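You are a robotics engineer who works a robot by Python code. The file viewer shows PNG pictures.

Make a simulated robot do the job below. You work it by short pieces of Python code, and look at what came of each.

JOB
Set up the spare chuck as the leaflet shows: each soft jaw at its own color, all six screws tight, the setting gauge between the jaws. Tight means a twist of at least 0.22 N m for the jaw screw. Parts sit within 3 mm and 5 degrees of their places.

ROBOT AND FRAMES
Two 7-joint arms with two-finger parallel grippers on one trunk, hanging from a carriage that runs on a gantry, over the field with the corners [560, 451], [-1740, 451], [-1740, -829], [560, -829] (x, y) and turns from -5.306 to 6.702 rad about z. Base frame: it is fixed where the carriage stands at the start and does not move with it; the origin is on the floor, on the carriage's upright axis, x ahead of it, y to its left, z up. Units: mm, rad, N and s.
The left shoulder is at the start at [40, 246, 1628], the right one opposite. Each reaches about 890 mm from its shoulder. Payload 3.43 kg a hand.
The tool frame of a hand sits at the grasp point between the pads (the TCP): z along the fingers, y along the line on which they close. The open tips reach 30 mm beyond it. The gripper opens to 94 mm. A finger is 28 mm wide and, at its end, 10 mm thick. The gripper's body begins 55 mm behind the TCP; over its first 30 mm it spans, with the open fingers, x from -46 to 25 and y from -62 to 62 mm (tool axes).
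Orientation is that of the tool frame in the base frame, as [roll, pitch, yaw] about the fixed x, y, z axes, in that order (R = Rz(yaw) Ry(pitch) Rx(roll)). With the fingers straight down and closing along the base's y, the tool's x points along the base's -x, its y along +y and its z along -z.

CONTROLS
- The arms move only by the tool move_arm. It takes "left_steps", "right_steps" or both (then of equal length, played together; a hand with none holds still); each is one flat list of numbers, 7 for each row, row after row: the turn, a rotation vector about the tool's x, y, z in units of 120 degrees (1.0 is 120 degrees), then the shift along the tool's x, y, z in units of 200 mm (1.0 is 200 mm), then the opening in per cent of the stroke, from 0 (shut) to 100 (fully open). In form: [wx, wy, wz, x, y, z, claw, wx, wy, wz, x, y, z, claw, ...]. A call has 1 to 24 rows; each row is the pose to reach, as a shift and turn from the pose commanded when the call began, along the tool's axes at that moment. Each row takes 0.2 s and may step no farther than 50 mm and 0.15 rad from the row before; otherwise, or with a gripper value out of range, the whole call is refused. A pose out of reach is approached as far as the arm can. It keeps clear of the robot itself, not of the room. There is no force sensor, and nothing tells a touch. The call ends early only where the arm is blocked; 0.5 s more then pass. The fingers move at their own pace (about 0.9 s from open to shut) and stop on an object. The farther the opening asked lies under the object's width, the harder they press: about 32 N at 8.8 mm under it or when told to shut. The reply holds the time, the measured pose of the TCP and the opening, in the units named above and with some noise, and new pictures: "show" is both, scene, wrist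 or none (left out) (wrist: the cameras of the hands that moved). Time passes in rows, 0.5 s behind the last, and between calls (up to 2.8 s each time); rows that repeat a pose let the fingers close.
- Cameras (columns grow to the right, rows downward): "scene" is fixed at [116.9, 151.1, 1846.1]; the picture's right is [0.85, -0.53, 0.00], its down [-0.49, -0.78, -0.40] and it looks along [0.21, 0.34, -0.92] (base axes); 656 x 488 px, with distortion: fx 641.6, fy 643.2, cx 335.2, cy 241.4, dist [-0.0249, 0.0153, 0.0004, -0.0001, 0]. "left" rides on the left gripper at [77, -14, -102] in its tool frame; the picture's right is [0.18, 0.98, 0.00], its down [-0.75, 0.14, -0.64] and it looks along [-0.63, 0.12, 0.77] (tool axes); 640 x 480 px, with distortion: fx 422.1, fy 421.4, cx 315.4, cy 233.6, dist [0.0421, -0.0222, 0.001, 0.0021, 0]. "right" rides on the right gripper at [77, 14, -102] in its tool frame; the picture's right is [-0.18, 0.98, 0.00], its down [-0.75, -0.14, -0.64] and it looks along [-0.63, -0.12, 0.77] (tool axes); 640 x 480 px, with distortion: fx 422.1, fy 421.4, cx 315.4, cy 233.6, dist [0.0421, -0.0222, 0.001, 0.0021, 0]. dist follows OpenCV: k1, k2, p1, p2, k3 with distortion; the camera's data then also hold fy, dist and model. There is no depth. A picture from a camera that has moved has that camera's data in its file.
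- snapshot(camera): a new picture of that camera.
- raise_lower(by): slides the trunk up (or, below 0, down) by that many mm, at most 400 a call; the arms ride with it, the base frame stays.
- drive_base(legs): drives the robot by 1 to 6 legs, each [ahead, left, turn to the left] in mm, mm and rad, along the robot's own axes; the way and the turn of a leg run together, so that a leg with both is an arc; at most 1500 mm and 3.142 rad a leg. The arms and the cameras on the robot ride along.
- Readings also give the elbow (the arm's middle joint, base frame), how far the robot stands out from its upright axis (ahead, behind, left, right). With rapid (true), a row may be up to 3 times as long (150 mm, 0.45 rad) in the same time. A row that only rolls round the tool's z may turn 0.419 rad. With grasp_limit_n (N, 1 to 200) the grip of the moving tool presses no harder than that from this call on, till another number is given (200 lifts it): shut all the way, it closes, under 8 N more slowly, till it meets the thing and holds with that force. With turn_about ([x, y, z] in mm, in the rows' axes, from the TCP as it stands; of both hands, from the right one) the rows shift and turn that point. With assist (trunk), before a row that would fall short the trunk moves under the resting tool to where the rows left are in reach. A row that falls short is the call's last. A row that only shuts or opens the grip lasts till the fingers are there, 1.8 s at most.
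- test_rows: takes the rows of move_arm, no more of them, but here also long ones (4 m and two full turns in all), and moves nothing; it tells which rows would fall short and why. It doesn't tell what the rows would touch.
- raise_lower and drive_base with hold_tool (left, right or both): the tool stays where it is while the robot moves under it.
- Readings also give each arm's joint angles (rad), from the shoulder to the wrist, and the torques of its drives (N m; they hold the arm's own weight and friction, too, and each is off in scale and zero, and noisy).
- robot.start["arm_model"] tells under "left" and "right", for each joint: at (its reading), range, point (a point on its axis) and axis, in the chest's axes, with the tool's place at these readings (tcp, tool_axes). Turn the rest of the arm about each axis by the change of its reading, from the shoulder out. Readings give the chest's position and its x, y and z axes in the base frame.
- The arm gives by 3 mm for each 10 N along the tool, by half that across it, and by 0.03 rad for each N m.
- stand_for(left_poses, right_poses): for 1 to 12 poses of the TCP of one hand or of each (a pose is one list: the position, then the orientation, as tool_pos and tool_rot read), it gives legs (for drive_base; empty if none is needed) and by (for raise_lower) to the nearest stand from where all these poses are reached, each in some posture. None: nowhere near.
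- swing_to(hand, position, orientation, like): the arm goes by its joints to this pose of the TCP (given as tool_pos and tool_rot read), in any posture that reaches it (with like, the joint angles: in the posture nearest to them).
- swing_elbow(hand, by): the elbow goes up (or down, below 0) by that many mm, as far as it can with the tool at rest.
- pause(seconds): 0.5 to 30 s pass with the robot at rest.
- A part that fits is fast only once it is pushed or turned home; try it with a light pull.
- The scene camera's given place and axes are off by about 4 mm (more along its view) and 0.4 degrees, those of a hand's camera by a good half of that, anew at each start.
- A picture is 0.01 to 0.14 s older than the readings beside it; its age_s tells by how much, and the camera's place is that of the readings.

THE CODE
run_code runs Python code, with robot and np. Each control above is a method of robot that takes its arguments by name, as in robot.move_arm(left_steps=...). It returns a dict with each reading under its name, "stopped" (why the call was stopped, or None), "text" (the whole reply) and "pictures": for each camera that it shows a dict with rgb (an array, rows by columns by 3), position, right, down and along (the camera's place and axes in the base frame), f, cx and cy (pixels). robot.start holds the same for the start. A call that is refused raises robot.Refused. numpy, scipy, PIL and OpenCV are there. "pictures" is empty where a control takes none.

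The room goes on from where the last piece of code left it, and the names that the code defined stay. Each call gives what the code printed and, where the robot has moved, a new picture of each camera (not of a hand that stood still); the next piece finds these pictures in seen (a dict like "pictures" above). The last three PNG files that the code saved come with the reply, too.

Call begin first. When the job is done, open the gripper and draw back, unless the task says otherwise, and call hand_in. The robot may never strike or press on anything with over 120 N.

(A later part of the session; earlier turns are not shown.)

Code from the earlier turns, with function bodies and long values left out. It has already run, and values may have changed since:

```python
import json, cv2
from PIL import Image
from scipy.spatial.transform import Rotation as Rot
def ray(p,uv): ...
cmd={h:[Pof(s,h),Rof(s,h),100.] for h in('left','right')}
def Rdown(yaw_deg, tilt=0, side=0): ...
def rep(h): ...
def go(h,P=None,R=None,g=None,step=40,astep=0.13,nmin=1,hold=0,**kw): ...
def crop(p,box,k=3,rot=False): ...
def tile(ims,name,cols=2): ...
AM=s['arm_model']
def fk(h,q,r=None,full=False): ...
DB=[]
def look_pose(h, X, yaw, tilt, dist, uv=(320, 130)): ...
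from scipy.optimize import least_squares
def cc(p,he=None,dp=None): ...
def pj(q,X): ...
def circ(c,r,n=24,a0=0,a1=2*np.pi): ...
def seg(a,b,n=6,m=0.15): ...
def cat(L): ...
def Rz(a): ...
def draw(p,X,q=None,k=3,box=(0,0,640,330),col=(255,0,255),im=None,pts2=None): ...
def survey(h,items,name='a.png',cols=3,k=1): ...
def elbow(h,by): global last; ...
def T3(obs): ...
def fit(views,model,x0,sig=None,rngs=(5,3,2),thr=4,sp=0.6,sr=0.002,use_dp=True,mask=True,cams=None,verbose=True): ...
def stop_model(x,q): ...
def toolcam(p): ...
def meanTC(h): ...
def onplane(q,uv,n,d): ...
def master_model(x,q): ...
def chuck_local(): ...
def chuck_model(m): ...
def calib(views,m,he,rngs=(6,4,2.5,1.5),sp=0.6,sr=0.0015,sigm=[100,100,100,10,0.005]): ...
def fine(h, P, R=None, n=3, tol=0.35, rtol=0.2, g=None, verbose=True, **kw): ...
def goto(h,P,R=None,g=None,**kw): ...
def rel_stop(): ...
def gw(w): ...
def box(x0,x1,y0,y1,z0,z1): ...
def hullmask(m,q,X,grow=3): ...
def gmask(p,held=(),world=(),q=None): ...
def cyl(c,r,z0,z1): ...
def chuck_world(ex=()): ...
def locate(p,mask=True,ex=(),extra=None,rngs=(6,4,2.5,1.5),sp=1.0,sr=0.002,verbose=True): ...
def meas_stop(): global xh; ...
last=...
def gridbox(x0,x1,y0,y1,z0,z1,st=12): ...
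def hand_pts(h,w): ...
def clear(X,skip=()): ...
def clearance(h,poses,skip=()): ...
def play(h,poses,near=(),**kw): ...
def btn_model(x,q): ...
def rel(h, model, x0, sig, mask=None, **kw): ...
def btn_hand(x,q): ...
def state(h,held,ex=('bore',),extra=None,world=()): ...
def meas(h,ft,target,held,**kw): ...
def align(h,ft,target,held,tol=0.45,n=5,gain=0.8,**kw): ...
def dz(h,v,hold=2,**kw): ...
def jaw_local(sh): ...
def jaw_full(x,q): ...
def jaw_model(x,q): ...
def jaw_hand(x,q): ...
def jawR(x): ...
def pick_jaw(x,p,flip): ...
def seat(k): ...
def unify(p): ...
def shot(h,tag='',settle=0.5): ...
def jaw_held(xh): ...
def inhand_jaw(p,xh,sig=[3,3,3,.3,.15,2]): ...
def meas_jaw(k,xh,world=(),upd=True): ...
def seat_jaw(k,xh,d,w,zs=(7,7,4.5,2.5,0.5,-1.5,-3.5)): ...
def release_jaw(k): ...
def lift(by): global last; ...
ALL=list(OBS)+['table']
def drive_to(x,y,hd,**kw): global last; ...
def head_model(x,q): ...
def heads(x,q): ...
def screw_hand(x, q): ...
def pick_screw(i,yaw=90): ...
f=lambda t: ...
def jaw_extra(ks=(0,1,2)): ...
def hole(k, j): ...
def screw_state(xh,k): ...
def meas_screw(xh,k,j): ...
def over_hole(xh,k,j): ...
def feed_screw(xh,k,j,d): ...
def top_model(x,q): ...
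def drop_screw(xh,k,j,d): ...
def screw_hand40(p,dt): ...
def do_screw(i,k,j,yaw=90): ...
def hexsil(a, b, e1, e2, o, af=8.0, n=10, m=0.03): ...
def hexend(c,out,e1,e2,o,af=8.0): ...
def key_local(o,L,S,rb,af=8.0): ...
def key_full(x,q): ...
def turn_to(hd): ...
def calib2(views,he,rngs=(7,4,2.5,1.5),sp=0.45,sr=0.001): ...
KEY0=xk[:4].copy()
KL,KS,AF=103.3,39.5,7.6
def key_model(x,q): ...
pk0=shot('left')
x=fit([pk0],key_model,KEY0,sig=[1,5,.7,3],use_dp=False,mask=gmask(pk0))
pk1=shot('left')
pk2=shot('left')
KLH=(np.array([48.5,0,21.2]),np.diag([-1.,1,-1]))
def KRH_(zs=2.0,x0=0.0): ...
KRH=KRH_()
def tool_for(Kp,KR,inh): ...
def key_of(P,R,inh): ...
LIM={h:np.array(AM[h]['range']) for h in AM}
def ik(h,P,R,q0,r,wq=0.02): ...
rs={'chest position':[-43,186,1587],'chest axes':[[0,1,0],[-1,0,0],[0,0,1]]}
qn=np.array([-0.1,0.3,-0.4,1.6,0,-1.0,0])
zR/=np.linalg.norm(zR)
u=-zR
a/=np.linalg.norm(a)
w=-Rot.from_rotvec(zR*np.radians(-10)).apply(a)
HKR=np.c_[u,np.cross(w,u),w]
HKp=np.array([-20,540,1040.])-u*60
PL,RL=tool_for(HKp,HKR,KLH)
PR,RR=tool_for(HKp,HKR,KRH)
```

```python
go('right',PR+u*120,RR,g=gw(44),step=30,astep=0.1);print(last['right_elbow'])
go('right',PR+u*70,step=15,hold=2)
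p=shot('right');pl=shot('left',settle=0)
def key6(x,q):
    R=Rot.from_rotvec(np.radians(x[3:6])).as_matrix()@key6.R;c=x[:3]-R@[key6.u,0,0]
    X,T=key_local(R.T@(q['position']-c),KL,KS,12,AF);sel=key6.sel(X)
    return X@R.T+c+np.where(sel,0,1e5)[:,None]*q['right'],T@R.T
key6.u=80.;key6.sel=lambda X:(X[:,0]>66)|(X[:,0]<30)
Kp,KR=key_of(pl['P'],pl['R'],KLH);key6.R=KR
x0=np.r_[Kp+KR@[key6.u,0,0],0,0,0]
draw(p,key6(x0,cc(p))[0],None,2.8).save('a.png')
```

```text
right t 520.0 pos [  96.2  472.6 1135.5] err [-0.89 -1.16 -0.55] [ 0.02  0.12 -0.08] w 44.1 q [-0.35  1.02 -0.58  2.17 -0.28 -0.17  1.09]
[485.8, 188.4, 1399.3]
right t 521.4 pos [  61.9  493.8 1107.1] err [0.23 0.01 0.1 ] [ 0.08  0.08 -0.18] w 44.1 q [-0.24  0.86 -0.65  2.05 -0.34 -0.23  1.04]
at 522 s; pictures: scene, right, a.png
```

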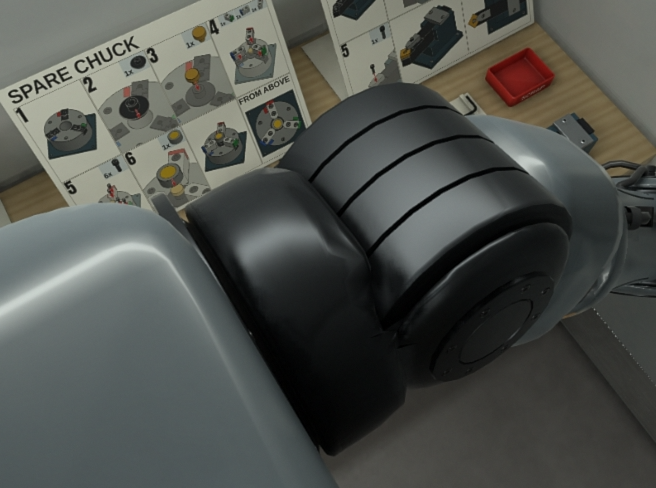

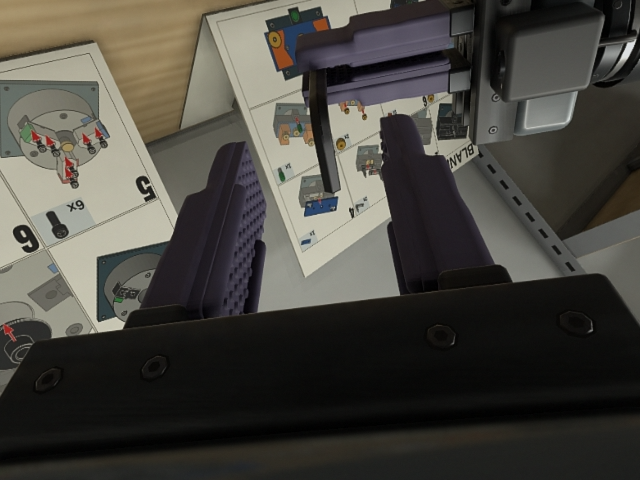

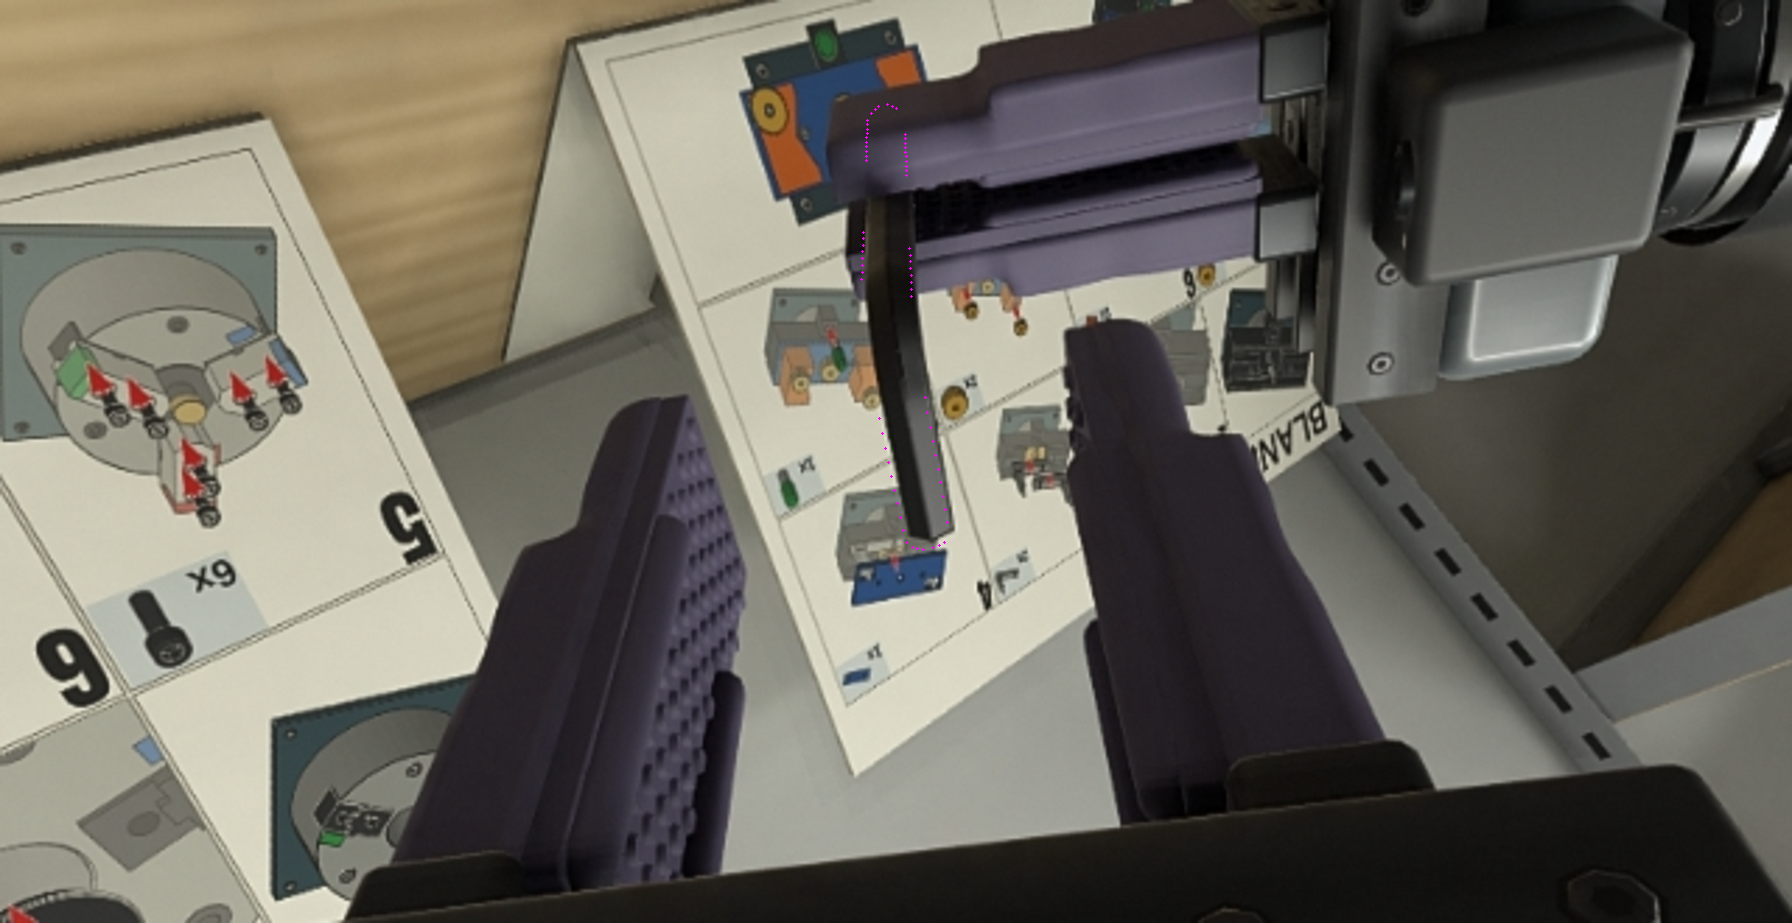

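```python
key6.sel=lambda X:(X[:,0]>70)
def key_in_right(p,x0):
    x=fit([p],key6,x0,sig=[1,1,1,.5,.5,.5],use_dp=False,mask=gmask(p),rngs=(5,3,2),thr=3)
    R=Rot.from_rotvec(np.radians(x[3:6])).as_matrix()@key6.R;c=x[:3]-R@[key6.u,0,0]
    print('bend in right tool',p['R'].T@(c+R@[KL,0,0]-p['P']),'rot',np.degrees(Rot.from_matrix(p['R'].T@R@KRH[1].T).as_rotvec()));return x,c,R
x,c,R=key_in_right(p,x0)
Pt,Rt=tool_for(c,R,KRH);off=p['P']-cmd['right'][0]
go('right',Pt-off+u*25,step=10,g=gw(30),hold=2)
p=shot('right');x,c,R=key_in_right(p,x0)
Pt,Rt=tool_for(c,R,KRH);off=p['P']-cmd['right'][0]
go('right',Pt-off,step=7,hold=2)
p=shot('right');x,c,R=key_in_right(p,x0)
draw(p,key6(x,cc(p))[0],None,2.8).save('a.png')
```

```text
fit n 38 med 0.26 x [  -5.33  532.95 1053.54    0.29   -0.26    0.02]
bend in right tool [-1.46 -0.18 71.66] rot [ 0.29  0.38 -0.3 ]
right t 523.3 pos [  28.5  511.6 1083.1] err [-1.47 -1.44  1.04] [ 0.08  0.08 -0.18] w 29.7 q [-0.16  0.73 -0.71  1.94 -0.35 -0.25  0.98]
fit n 40 med 0.29 x [  -6.19  531.97 1052.45    0.06    0.1     0.12]
bend in right tool [ 1.15 -0.71 27.71] rot [-0.    0.47 -0.02]
right t 525.1 pos [  12.4  524.1 1065.9] err [ 0.04  1.14 -0.22] [ 0.13  0.18 -0.04] w 29.7 q [-0.12  0.66 -0.73  1.85 -0.36 -0.25  0.95]
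fit n 32 med 0.3 x [  -5.91  532.12 1054.      0.41   -0.19    0.02]
bend in right tool [-0.52  1.5   0.03] rot [ 0.3   0.33 -0.3 ]
at 526 s; pictures: scene, right, a.png
```

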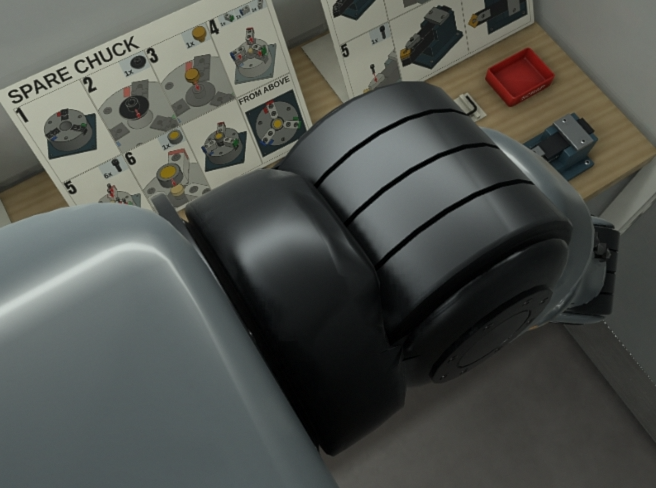

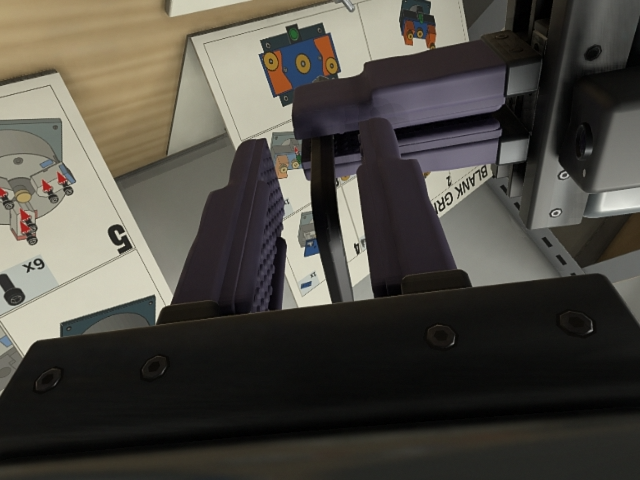

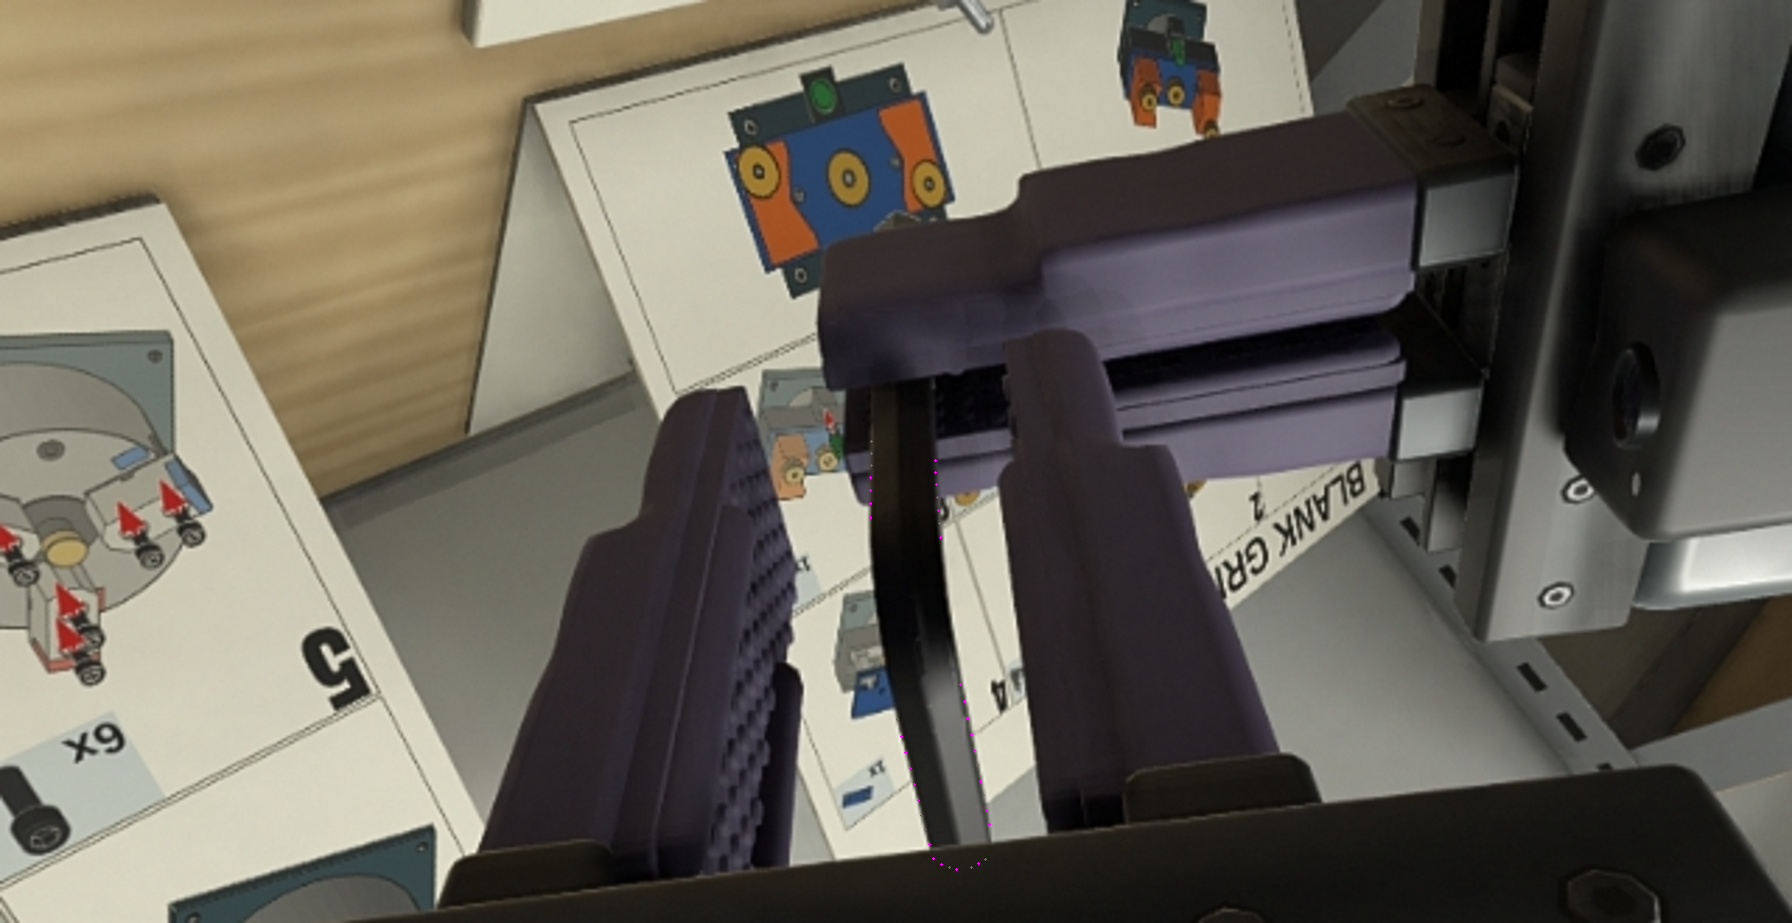

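```python
go('right',cmd['right'][0]+cmd['right'][1]@[-3.8,1.3,0],g=gw(18),hold=2)
p=shot('right');x,c,R=key_in_right(p,x0);dy=(p['R'].T@(c+R@[85,0,0]-p['P']))[1]
if abs(dy)>0.6:
    go('right',cmd['right'][0]+cmd['right'][1]@[0,dy,0],hold=2);p=shot('right');x,c,R=key_in_right(p,x0)
go('right',g=0,hold=5,grasp_limit_n=200);rep('left')
pa=shot('right');pla=shot('left',settle=0)
HAND=[(h,cmd[h][0].copy(),cmd[h][1].copy()) for h in('left','right')]
tile([crop(pa,(220,60,420,310),3),crop(pla,(220,0,420,250),3)],'a.png')
```

```text
right t 526.3 pos [  11.   524.5 1069.2] err [ 0.01 -0.57 -0.05] [ 0.14  0.09 -0.12] w 18.1 q [-0.11  0.66 -0.73  1.86 -0.36 -0.26  0.95]
fit n 32 med 0.31 x [  -5.85  532.57 1052.91   -0.09    0.18    0.08]
bend in right tool [ 3.27 -0.87  1.28] rot [-0.12  0.49  0.17]
right t 527.5 pos [  11.5  525.  1069.4] err [-0.07 -0.52  0.55] [ 0.14  0.09 -0.12] w 18.1 q [-0.11  0.66 -0.73  1.86 -0.36 -0.26  0.96]
fit n 29 med 0.21 x [  -6.38  533.32 1052.53   -0.01   -0.1     0.02]
bend in right tool [2.45 0.13 2.5 ] rot [0.13 0.53 0.03]
right t 529.8 pos [  11.5  524.9 1069.4] err [-0.07 -0.62  0.55] [ 0.14  0.09 -0.12] w 11.2 q [-0.11  0.66 -0.73  1.86 -0.36 -0.26  0.96]
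left t 529.8 pos [ -42.4  534.9 1044.8] err [0.48 1.72 1.4 ] [-0.2  -0.08  0.09] w 8.1 q [-0.01  0.54 -1.    1.69 -0.   -0.17 -0.54]
at 530 s; pictures: scene, right, a.png
```

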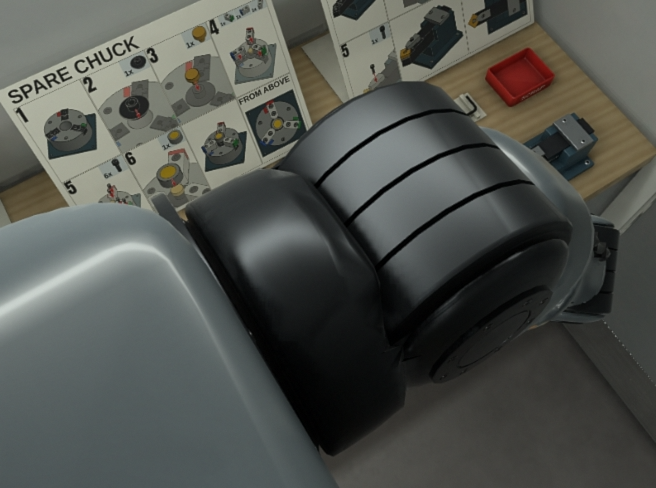

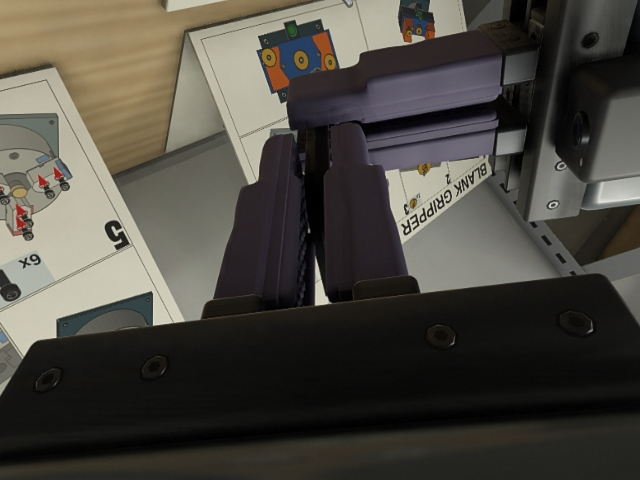

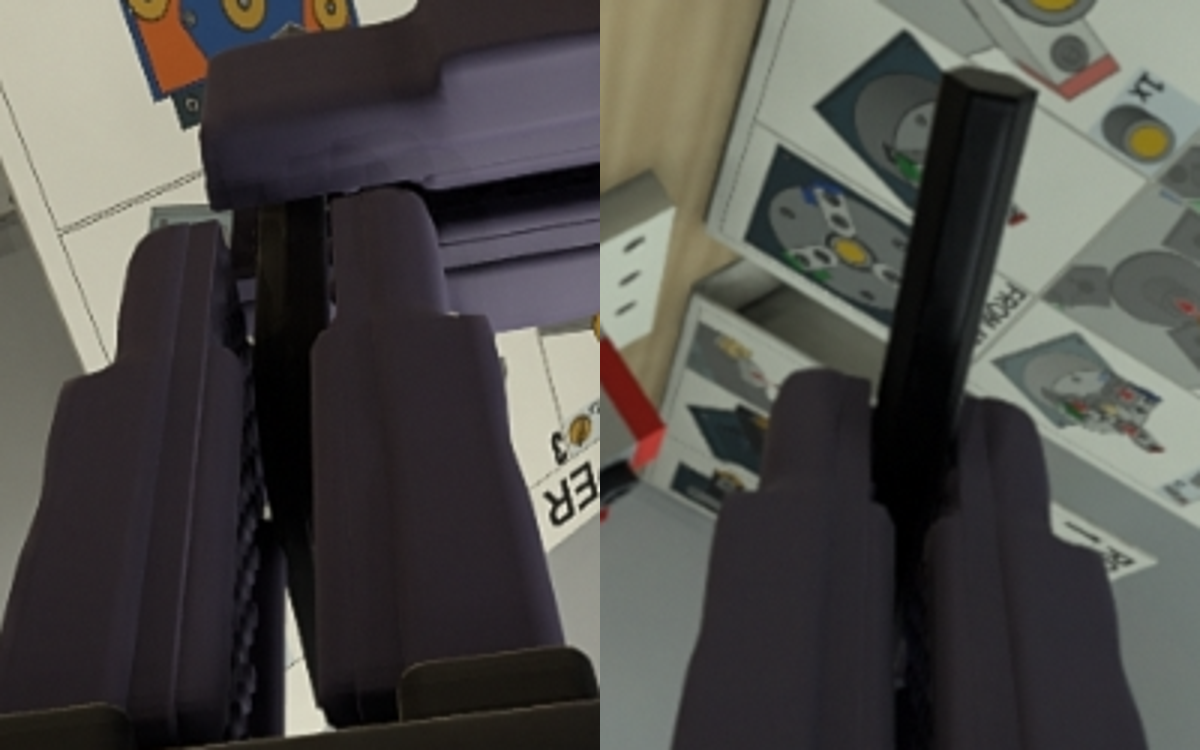

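```python
go('right',g=gw(26),hold=3)
p=[x for x in DB if x['h']=='right' and x['w']>90][-1];tq=toolcam(p)
X=np.vstack([[xx,yy,zz] for xx in(14,-14) for yy in(-45,45) for zz in(30,20,10,0,-10,-20,-30)])
im=np.array(crop(p,(100,90,580,330),4))
for P_,u_ in zip(X,pj(tq,X)):
    c=(int((u_[0]+.5-100)*4),int((u_[1]+.5-90)*4));cv2.circle(im,c,2,(255,255,0),-1);cv2.putText(im,str(int(P_[2])),(c[0]+4,c[1]),0,0.5,(255,255,0),1)
Image.fromarray(np.clip(im.astype(float)*1.6,0,255).astype(np.uint8)).save('a.png')
```

```text
right t 531.5 pos [  11.5  524.9 1069.3] err [-0.07 -0.62  0.45] [ 0.14  0.09 -0.12] w 25.9 q [-0.11  0.66 -0.73  1.86 -0.36 -0.26  0.96]
at 532 s; pictures: scene, right, a.png
```

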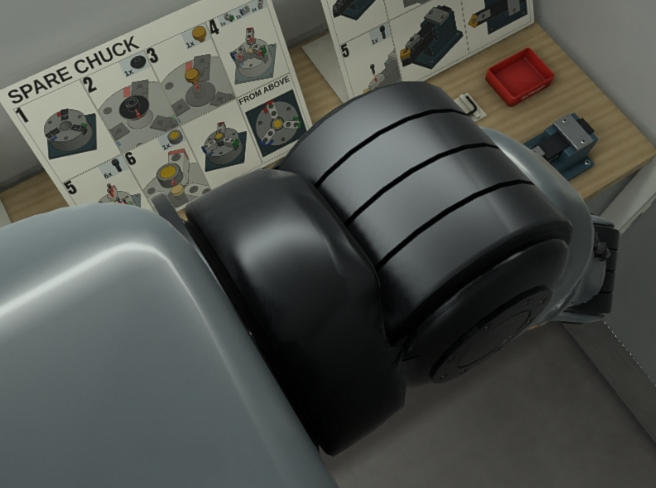

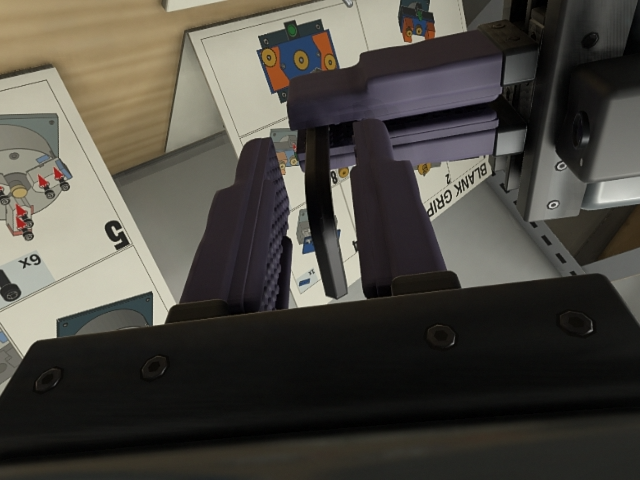

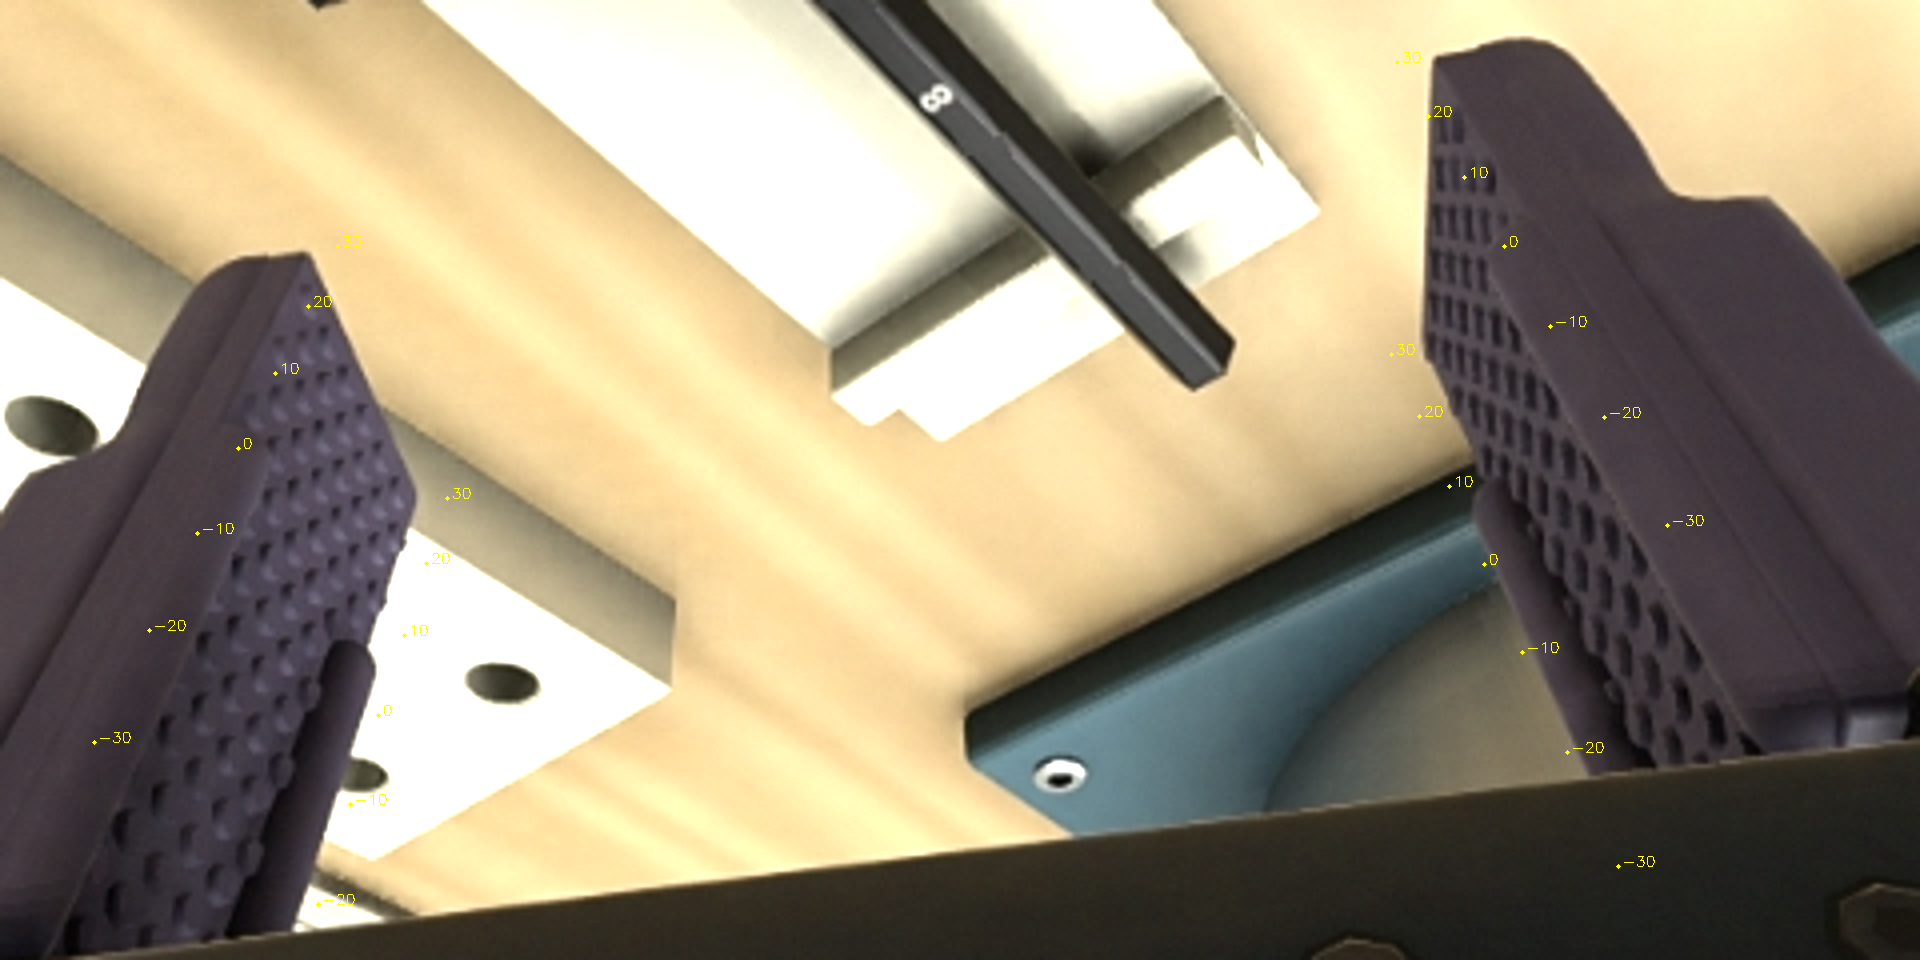

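```python
go('right',cmd['right'][0]+cmd['right'][1]@[-2.5,0,-10],g=gw(18),hold=2,step=5)
p=shot('right');x,c,R=key_in_right(p,x0);dy=(p['R'].T@(c+R@[90,0,0]-p['P']))[1]
for it in range(2):
  if abs(dy)>0.6:
    go('right',cmd['right'][0]+cmd['right'][1]@[0,dy,0],hold=2);p=shot('right');x,c,R=key_in_right(p,x0);dy=(p['R'].T@(c+R@[90,0,0]-p['P']))[1]
go('right',g=0,hold=5);rep('left')
pa=shot('right');pla=shot('left',settle=0)
HAND=[(h,cmd[h][0].copy(),cmd[h][1].copy()) for h in('left','right')]
tile([crop(pa,(220,60,420,310),3),crop(pla,(220,0,420,250),3)],'a.png')
```

```text
right t 532.6 pos [  17.9  523.5 1077.1] err [-0.45  0.13  0.79] [ 0.14  0.09 -0.12] w 18.0 q [-0.12  0.68 -0.72  1.89 -0.37 -0.26  0.97]
fit n 38 med 0.45 x [  -6.35  533.36 1053.     -0.57    0.31   -0.21]
bend in right tool [ 5.72 -0.06 11.98] rot [-0.06  0.62  0.71]
right t 535.1 pos [  17.8  523.7 1077.1] err [-0.55  0.33  0.79] [ 0.07  0.17 -0.22] w 7.8 q [-0.12  0.68 -0.72  1.89 -0.37 -0.26  0.97]
left t 535.1 pos [ -42.4  534.9 1044.8] err [0.48 1.72 1.4 ] [-0.26 -0.18  0.09] w 8.1 q [-0.01  0.54 -1.    1.69 -0.   -0.16 -0.54]
at 536 s; pictures: scene, right, a.png
```

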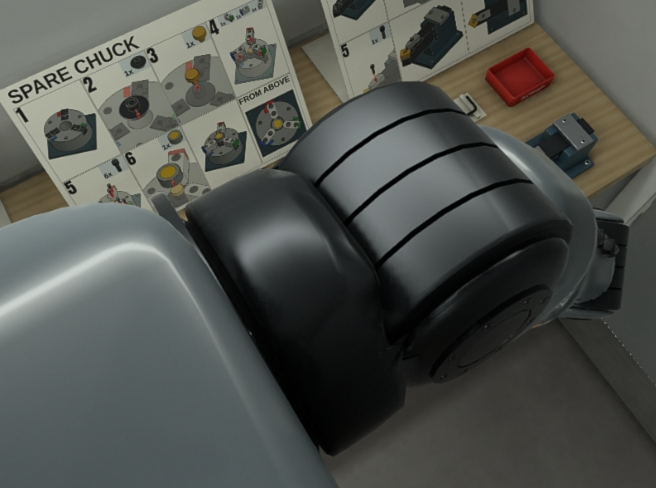

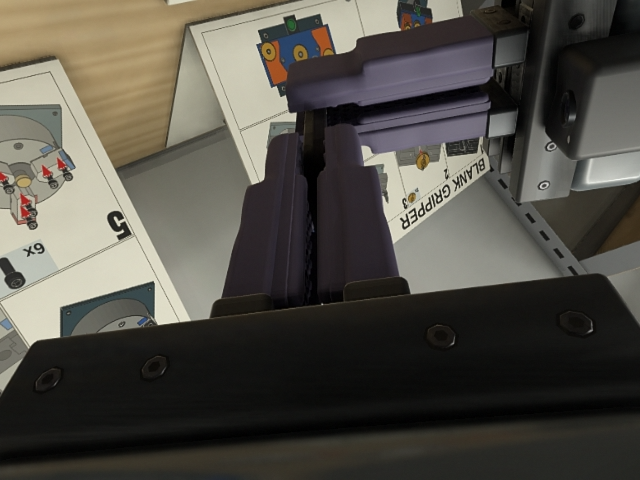

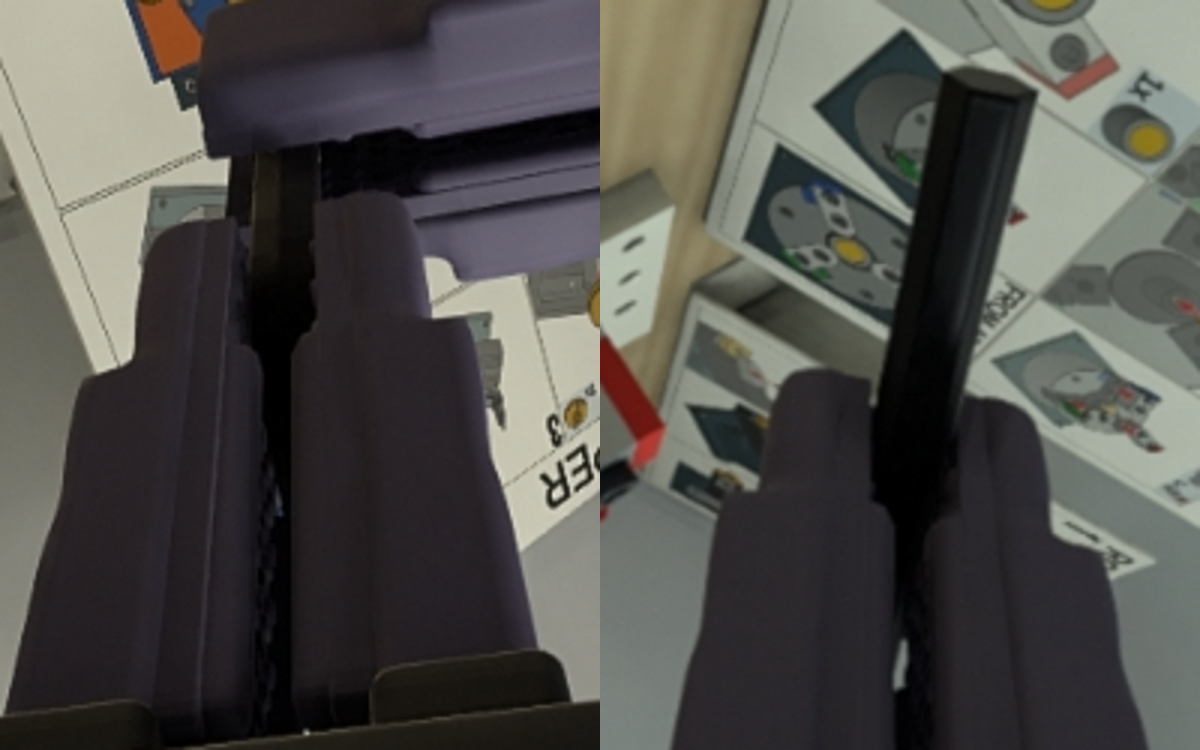

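```python
go('left',g=gw(50),hold=4,grasp_limit_n=200)
pl1=shot('left');pr1=shot('right',settle=0)
go('left',cmd['left'][0]+cmd['left'][1]@[0,0,-45],g=100,step=10,hold=3)
pl2=shot('left');pr2=shot('right',settle=0);print(last['right_gripper_width'])
tile([crop(pl1,(120,0,520,320),2.2),crop(pl2,(120,0,520,320),2.2)],'a.png')
```

```text
left t 537.4 pos [ -42.4  535.  1044.8] err [0.48 1.82 1.4 ] [0.03 0.05 0.02] w 50.2 q [-0.01  0.54 -1.    1.7   0.   -0.17 -0.54]
left t 539.6 pos [ -74.7  508.8 1065.7] err [-0.53 -0.13  0.89] [0.03 0.05 0.02] w 93.9 q [-0.08  0.66 -0.98  1.84  0.02 -0.17 -0.53]
7.8
at 540 s; pictures: scene, left, a.png
```

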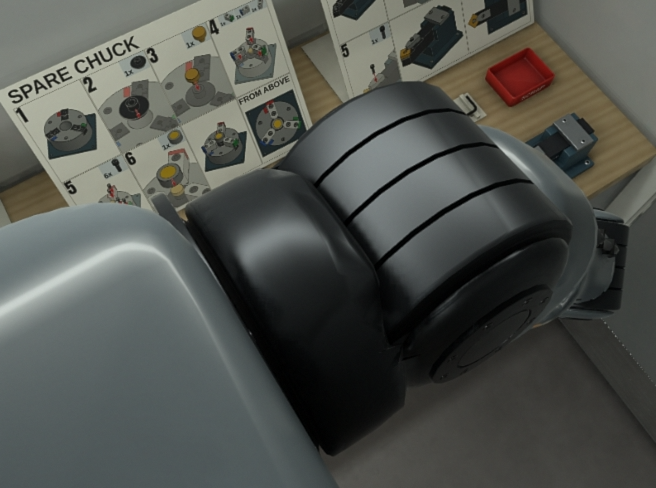

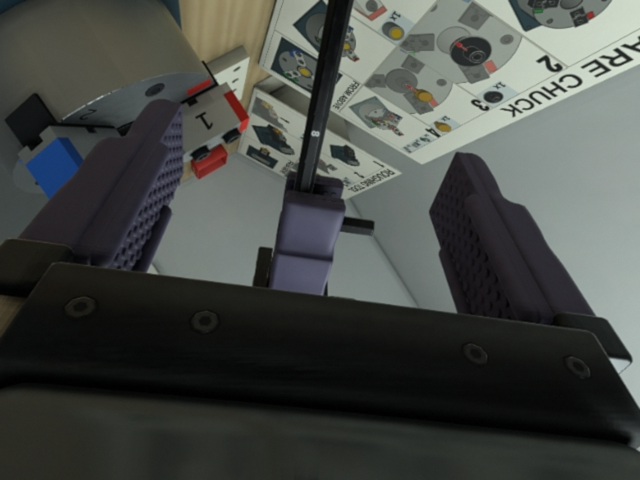

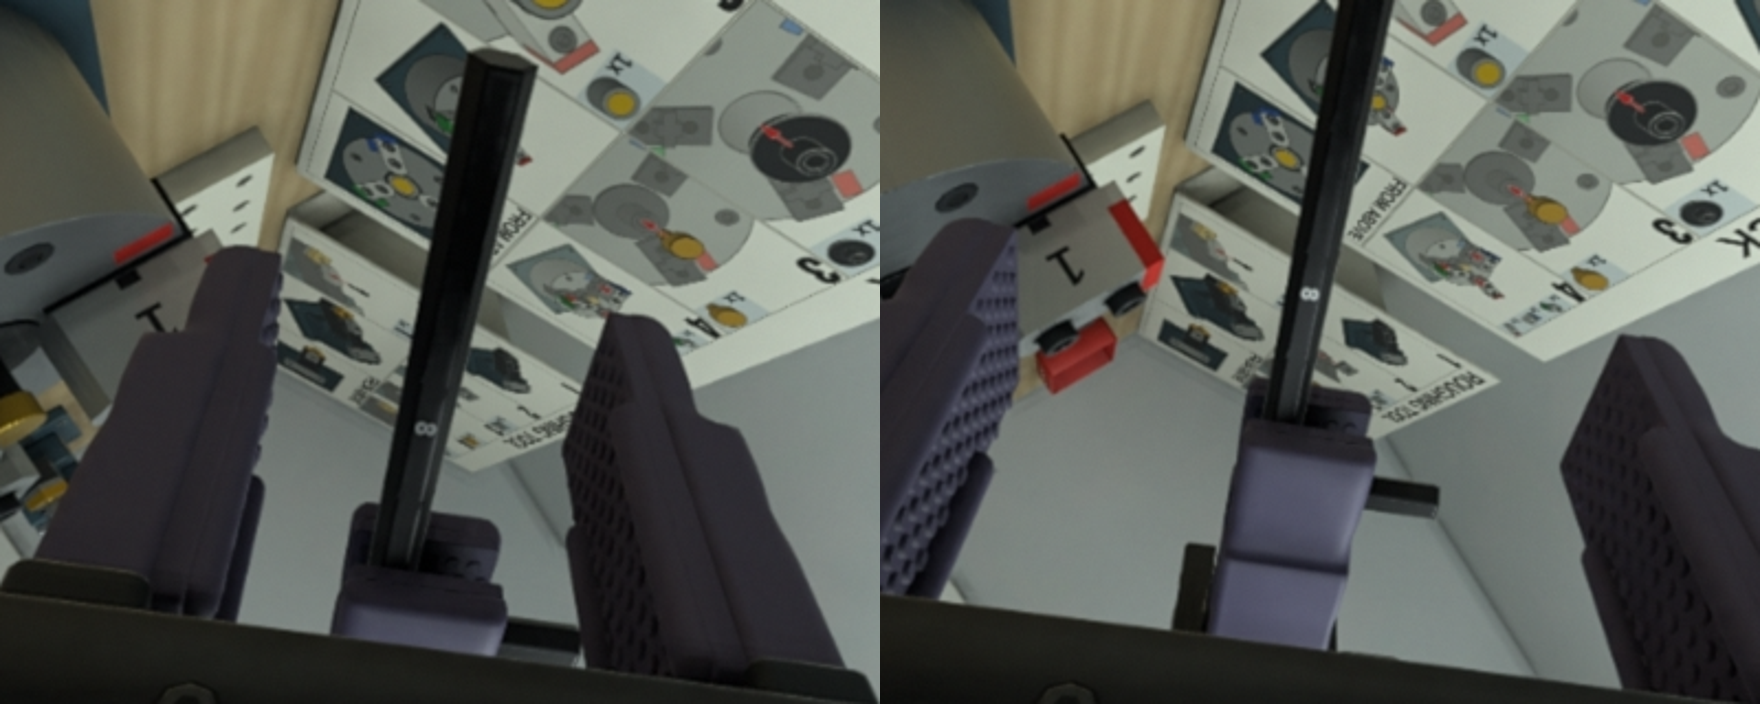

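```python
go('left',cmd['left'][0]+cmd['left'][1]@[0,0,-60],step=20)
go('right',[170,520,1130],Rdown(90,40),step=25,astep=0.1)
pk=shot('right')
go('left',[-200,560,1200],Rdown(60,75))
go('left',[-180,600,1300],Rdown(30,130),hold=2)
pu=shot('left');print(last['left_elbow'])
```

```text
left t 541.2 pos [-113.5  478.3 1093.3] err [ 2.37  1.71 -0.05] [0.03 0.05 0.02] w 93.9 q [-0.18  0.82 -0.95  2.    0.07 -0.16 -0.51]
right t 543.4 pos [ 171.2  520.  1128.8] err [ 1.2  0.  -1.2] [ 0.22 -0.07  0.04] w 7.8 q [-0.37  0.75 -0.72  2.24  0.63 -0.96  0.41]
left t 546.1 pos [-200.3  557.5 1200.4] err [-0.3 -2.5  0.4] [-0.04 -0.3  -0.15] w 93.9 q [-0.39  0.86 -0.65  2.17  0.32 -0.14  0.43]
left t 548.3 pos [-180.1  599.4 1301.5] err [-0.1 -0.6  1.5] [ 0.39 -0.08 -0.27] w 93.9 q [-0.05  0.64 -0.64  1.7   0.18  1.07  0.69]
[-476.5, 233.6, 1302.6]
at 549 s; pictures: scene, right, left
```

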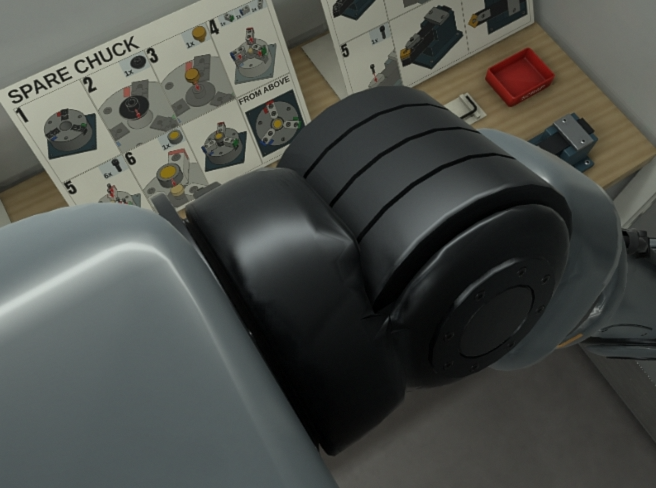

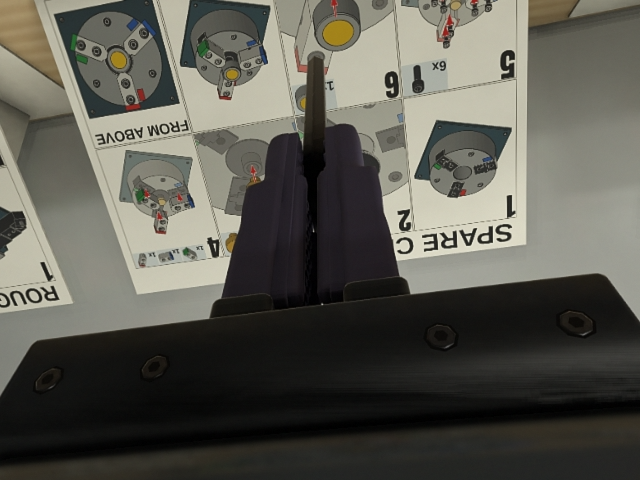

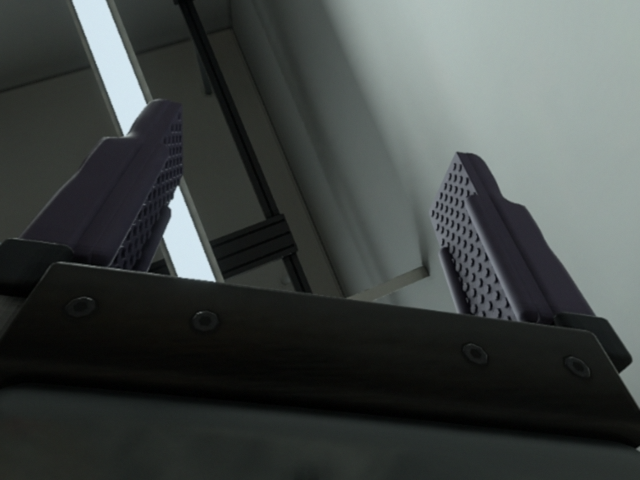

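```python
go('left',[-180,470,1300],Rdown(0,125),hold=2)
pu2=shot('left');print(last['left_elbow'])
def lampline(p):
    a=p['rgb'].astype(int);m=(a.min(2)>190)&(a[...,2]>a[...,0]+8)
    ys,xs_=np.nonzero(m);out=[]
    for uv in np.c_[xs_,ys][::25]:
        o,v=ray(cc(p),uv);out.append(v[1]/v[2])
    return o,np.percentile(out,[2,98])
(o1,s1),(o2,s2)=lampline(pu),lampline(pu2);print(o1,s1,o2,s2)
for i in (0,1):
    z=(o2[1]-o1[1]+s1[i]*o1[2]-s2[i]*o2[2])/(s1[i]-s2[i]);print('y',o1[1]+s1[i]*(z-o1[2]),'z',z)
```

```text
left t 550.6 pos [-181.1  471.5 1299.2] err [-1.1  1.5 -0.8] [-0.2  -0.11  0.05] w 93.9 q [-0.01  0.95 -0.85  1.86 -0.06  1.28  0.66]
[-551.7, 239.3, 1371.8]
[-199.19  572.83 1173.37] [-0.14  1.01] [-222.23  456.55 1174.63] [-0.6   1.06]
y 607.7386726964982 z 920.8522629445731
y 3427.750892757063 z 3989.6246532676664
at 551 s; pictures: scene, left
```

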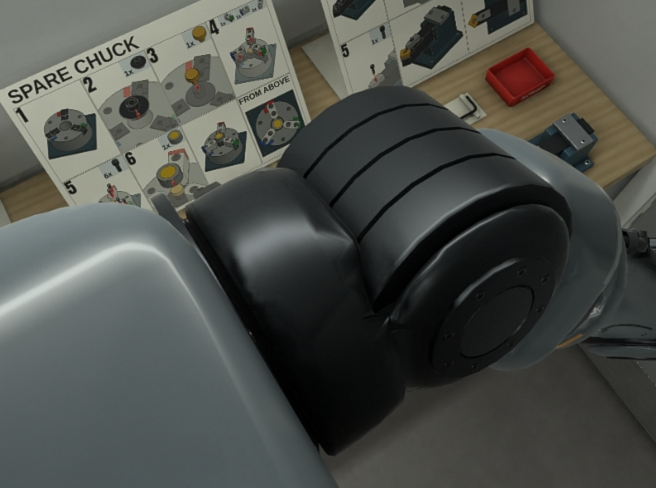

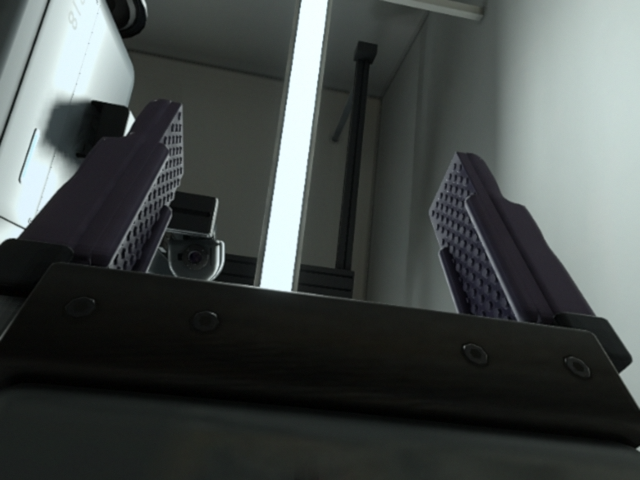

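```python
for a,b in [((81,20),(286,100)),((112,20),(318,100))]:
    o1,v1=ray(cc(pu),a);o2,v2=ray(cc(pu2),b);s1=v1[1]/v1[2];s2=v2[1]/v2[2]
    z=(o2[1]-o1[1]+s1*o1[2]-s2*o2[2])/(s1-s2);print('lamp y',o1[1]+s1*(z-o1[2]),'z',z)
o,v=ray(cc(pu2),(215,215));print('head edge dir y/z',v[1]/v[2],v[0]/v[2],o)
go('left',[-160,580,1250],Rdown(40,100))
go('left',[-150,560,1130],Rdown(20,40));print(last['left_elbow'])
```

```text
lamp y 461.29717856631896 z 1970.8279494671
lamp y 521.0325517470749 z 1887.2050321520637
head edge dir y/z -0.12286629061628712 0.28386240786831124 [-222.23  456.55 1174.63]
left t 552.9 pos [-158.8  580.6 1249.2] err [ 1.2  0.6 -0.8] [-0.01 -0.25 -0.19] w 93.9 q [-0.14  0.85 -0.75  1.96  0.2   0.46  0.54]
left t 555.2 pos [-149.8  559.6 1128.7] err [ 0.2 -0.4 -1.3] [0.21 0.02 0.08] w 93.9 q [ 0.35  0.87 -0.94  1.98 -0.75 -0.36  0.76]
[-532.7, 320.2, 1370.6]
at 555 s; pictures: scene, left
```

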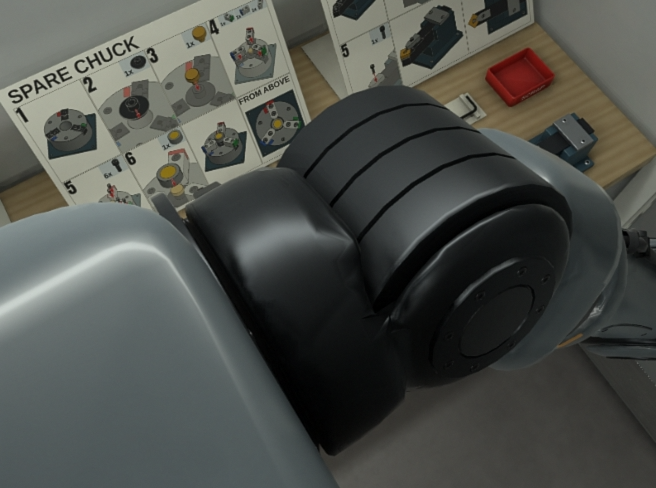

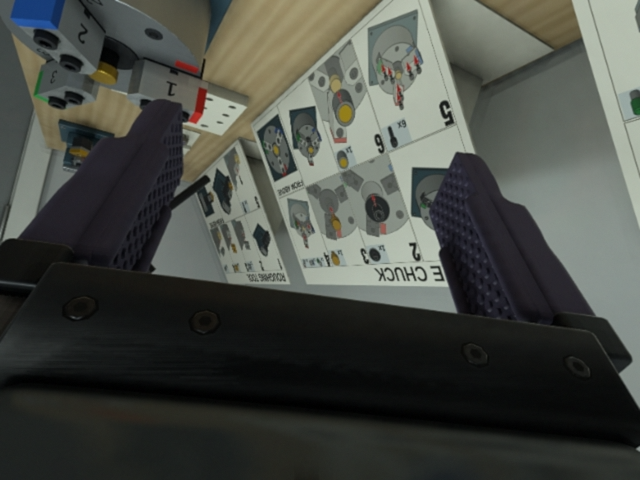

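```python
elbow('left',-80)
elbow('right',-250)
c=last['chest position'];drive_to(c[0]+10,155,90)
lift(40)
P,R=look_pose('left',[180,476,990],5,50,290,(315,140));print(P)
go('left',P,R);print(last['left_elbow'])
go('right',[180,500,1125],Rdown(90));print(last['right_elbow'])
pl=shot('left');pr=shot('right',settle=0)
```

```text
left t 556.6 pos [-150.1  559.6 1128.8] err [-0.1 -0.4 -1.2] [0.21 0.02 0.08] w 93.9 q [ 0.02  0.56 -0.38  1.94 -1.12 -0.52  0.55]
[-532.7  320.2 1370.6] -> [-463.9, 256.1, 1293.3] None
right t 557.8 pos [ 171.2  520.5 1128.5] err [ 1.2  0.5 -1.5] [ 0.16 -0.11  0.18] w 7.8 q [-0.58  0.4  -0.39  2.25  0.45 -0.9   0.14]
[ 416.3  155.9 1331.5] -> [323.4, 77.7, 1306.1] None
None [-34.3, 155.4, 1587.2] [-0.0076, 1.0, 0.0]
left t 559.9 pos [-140.   529.4 1129.4] err [0. 0. 0.] [0. 0. 0.] w 93.9 q [ 0.02  0.56 -0.39  1.94 -1.11 -0.52  0.55]
right t 559.9 pos [ 180.5  490.3 1128.1] err [0. 0. 0.] [0. 0. 0.] w 7.8 q [-0.58  0.41 -0.39  2.25  0.45 -0.9   0.14]
None [-33.2, 155.4, 1626.3]
[  27.45  452.5  1048.16]
left t 563.2 pos [  27.1  450.1 1048.2] err [-0.35 -2.4   0.04] [0.09 0.05 0.02] w 93.9 q [-0.    0.27 -0.7   1.5  -0.77 -0.38 -0.04]
[-352.9, 213.6, 1293.5]
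right t 564.9 pos [ 179.   499.7 1125.6] err [-1.  -0.3  0.6] [-0.    0.15  0.16] w 7.8 q [-0.26  0.02 -0.09  1.99 -0.03 -1.72  0.12]
[218.1, 138.7, 1292.9]
at 565 s; pictures: scene, right, left
```

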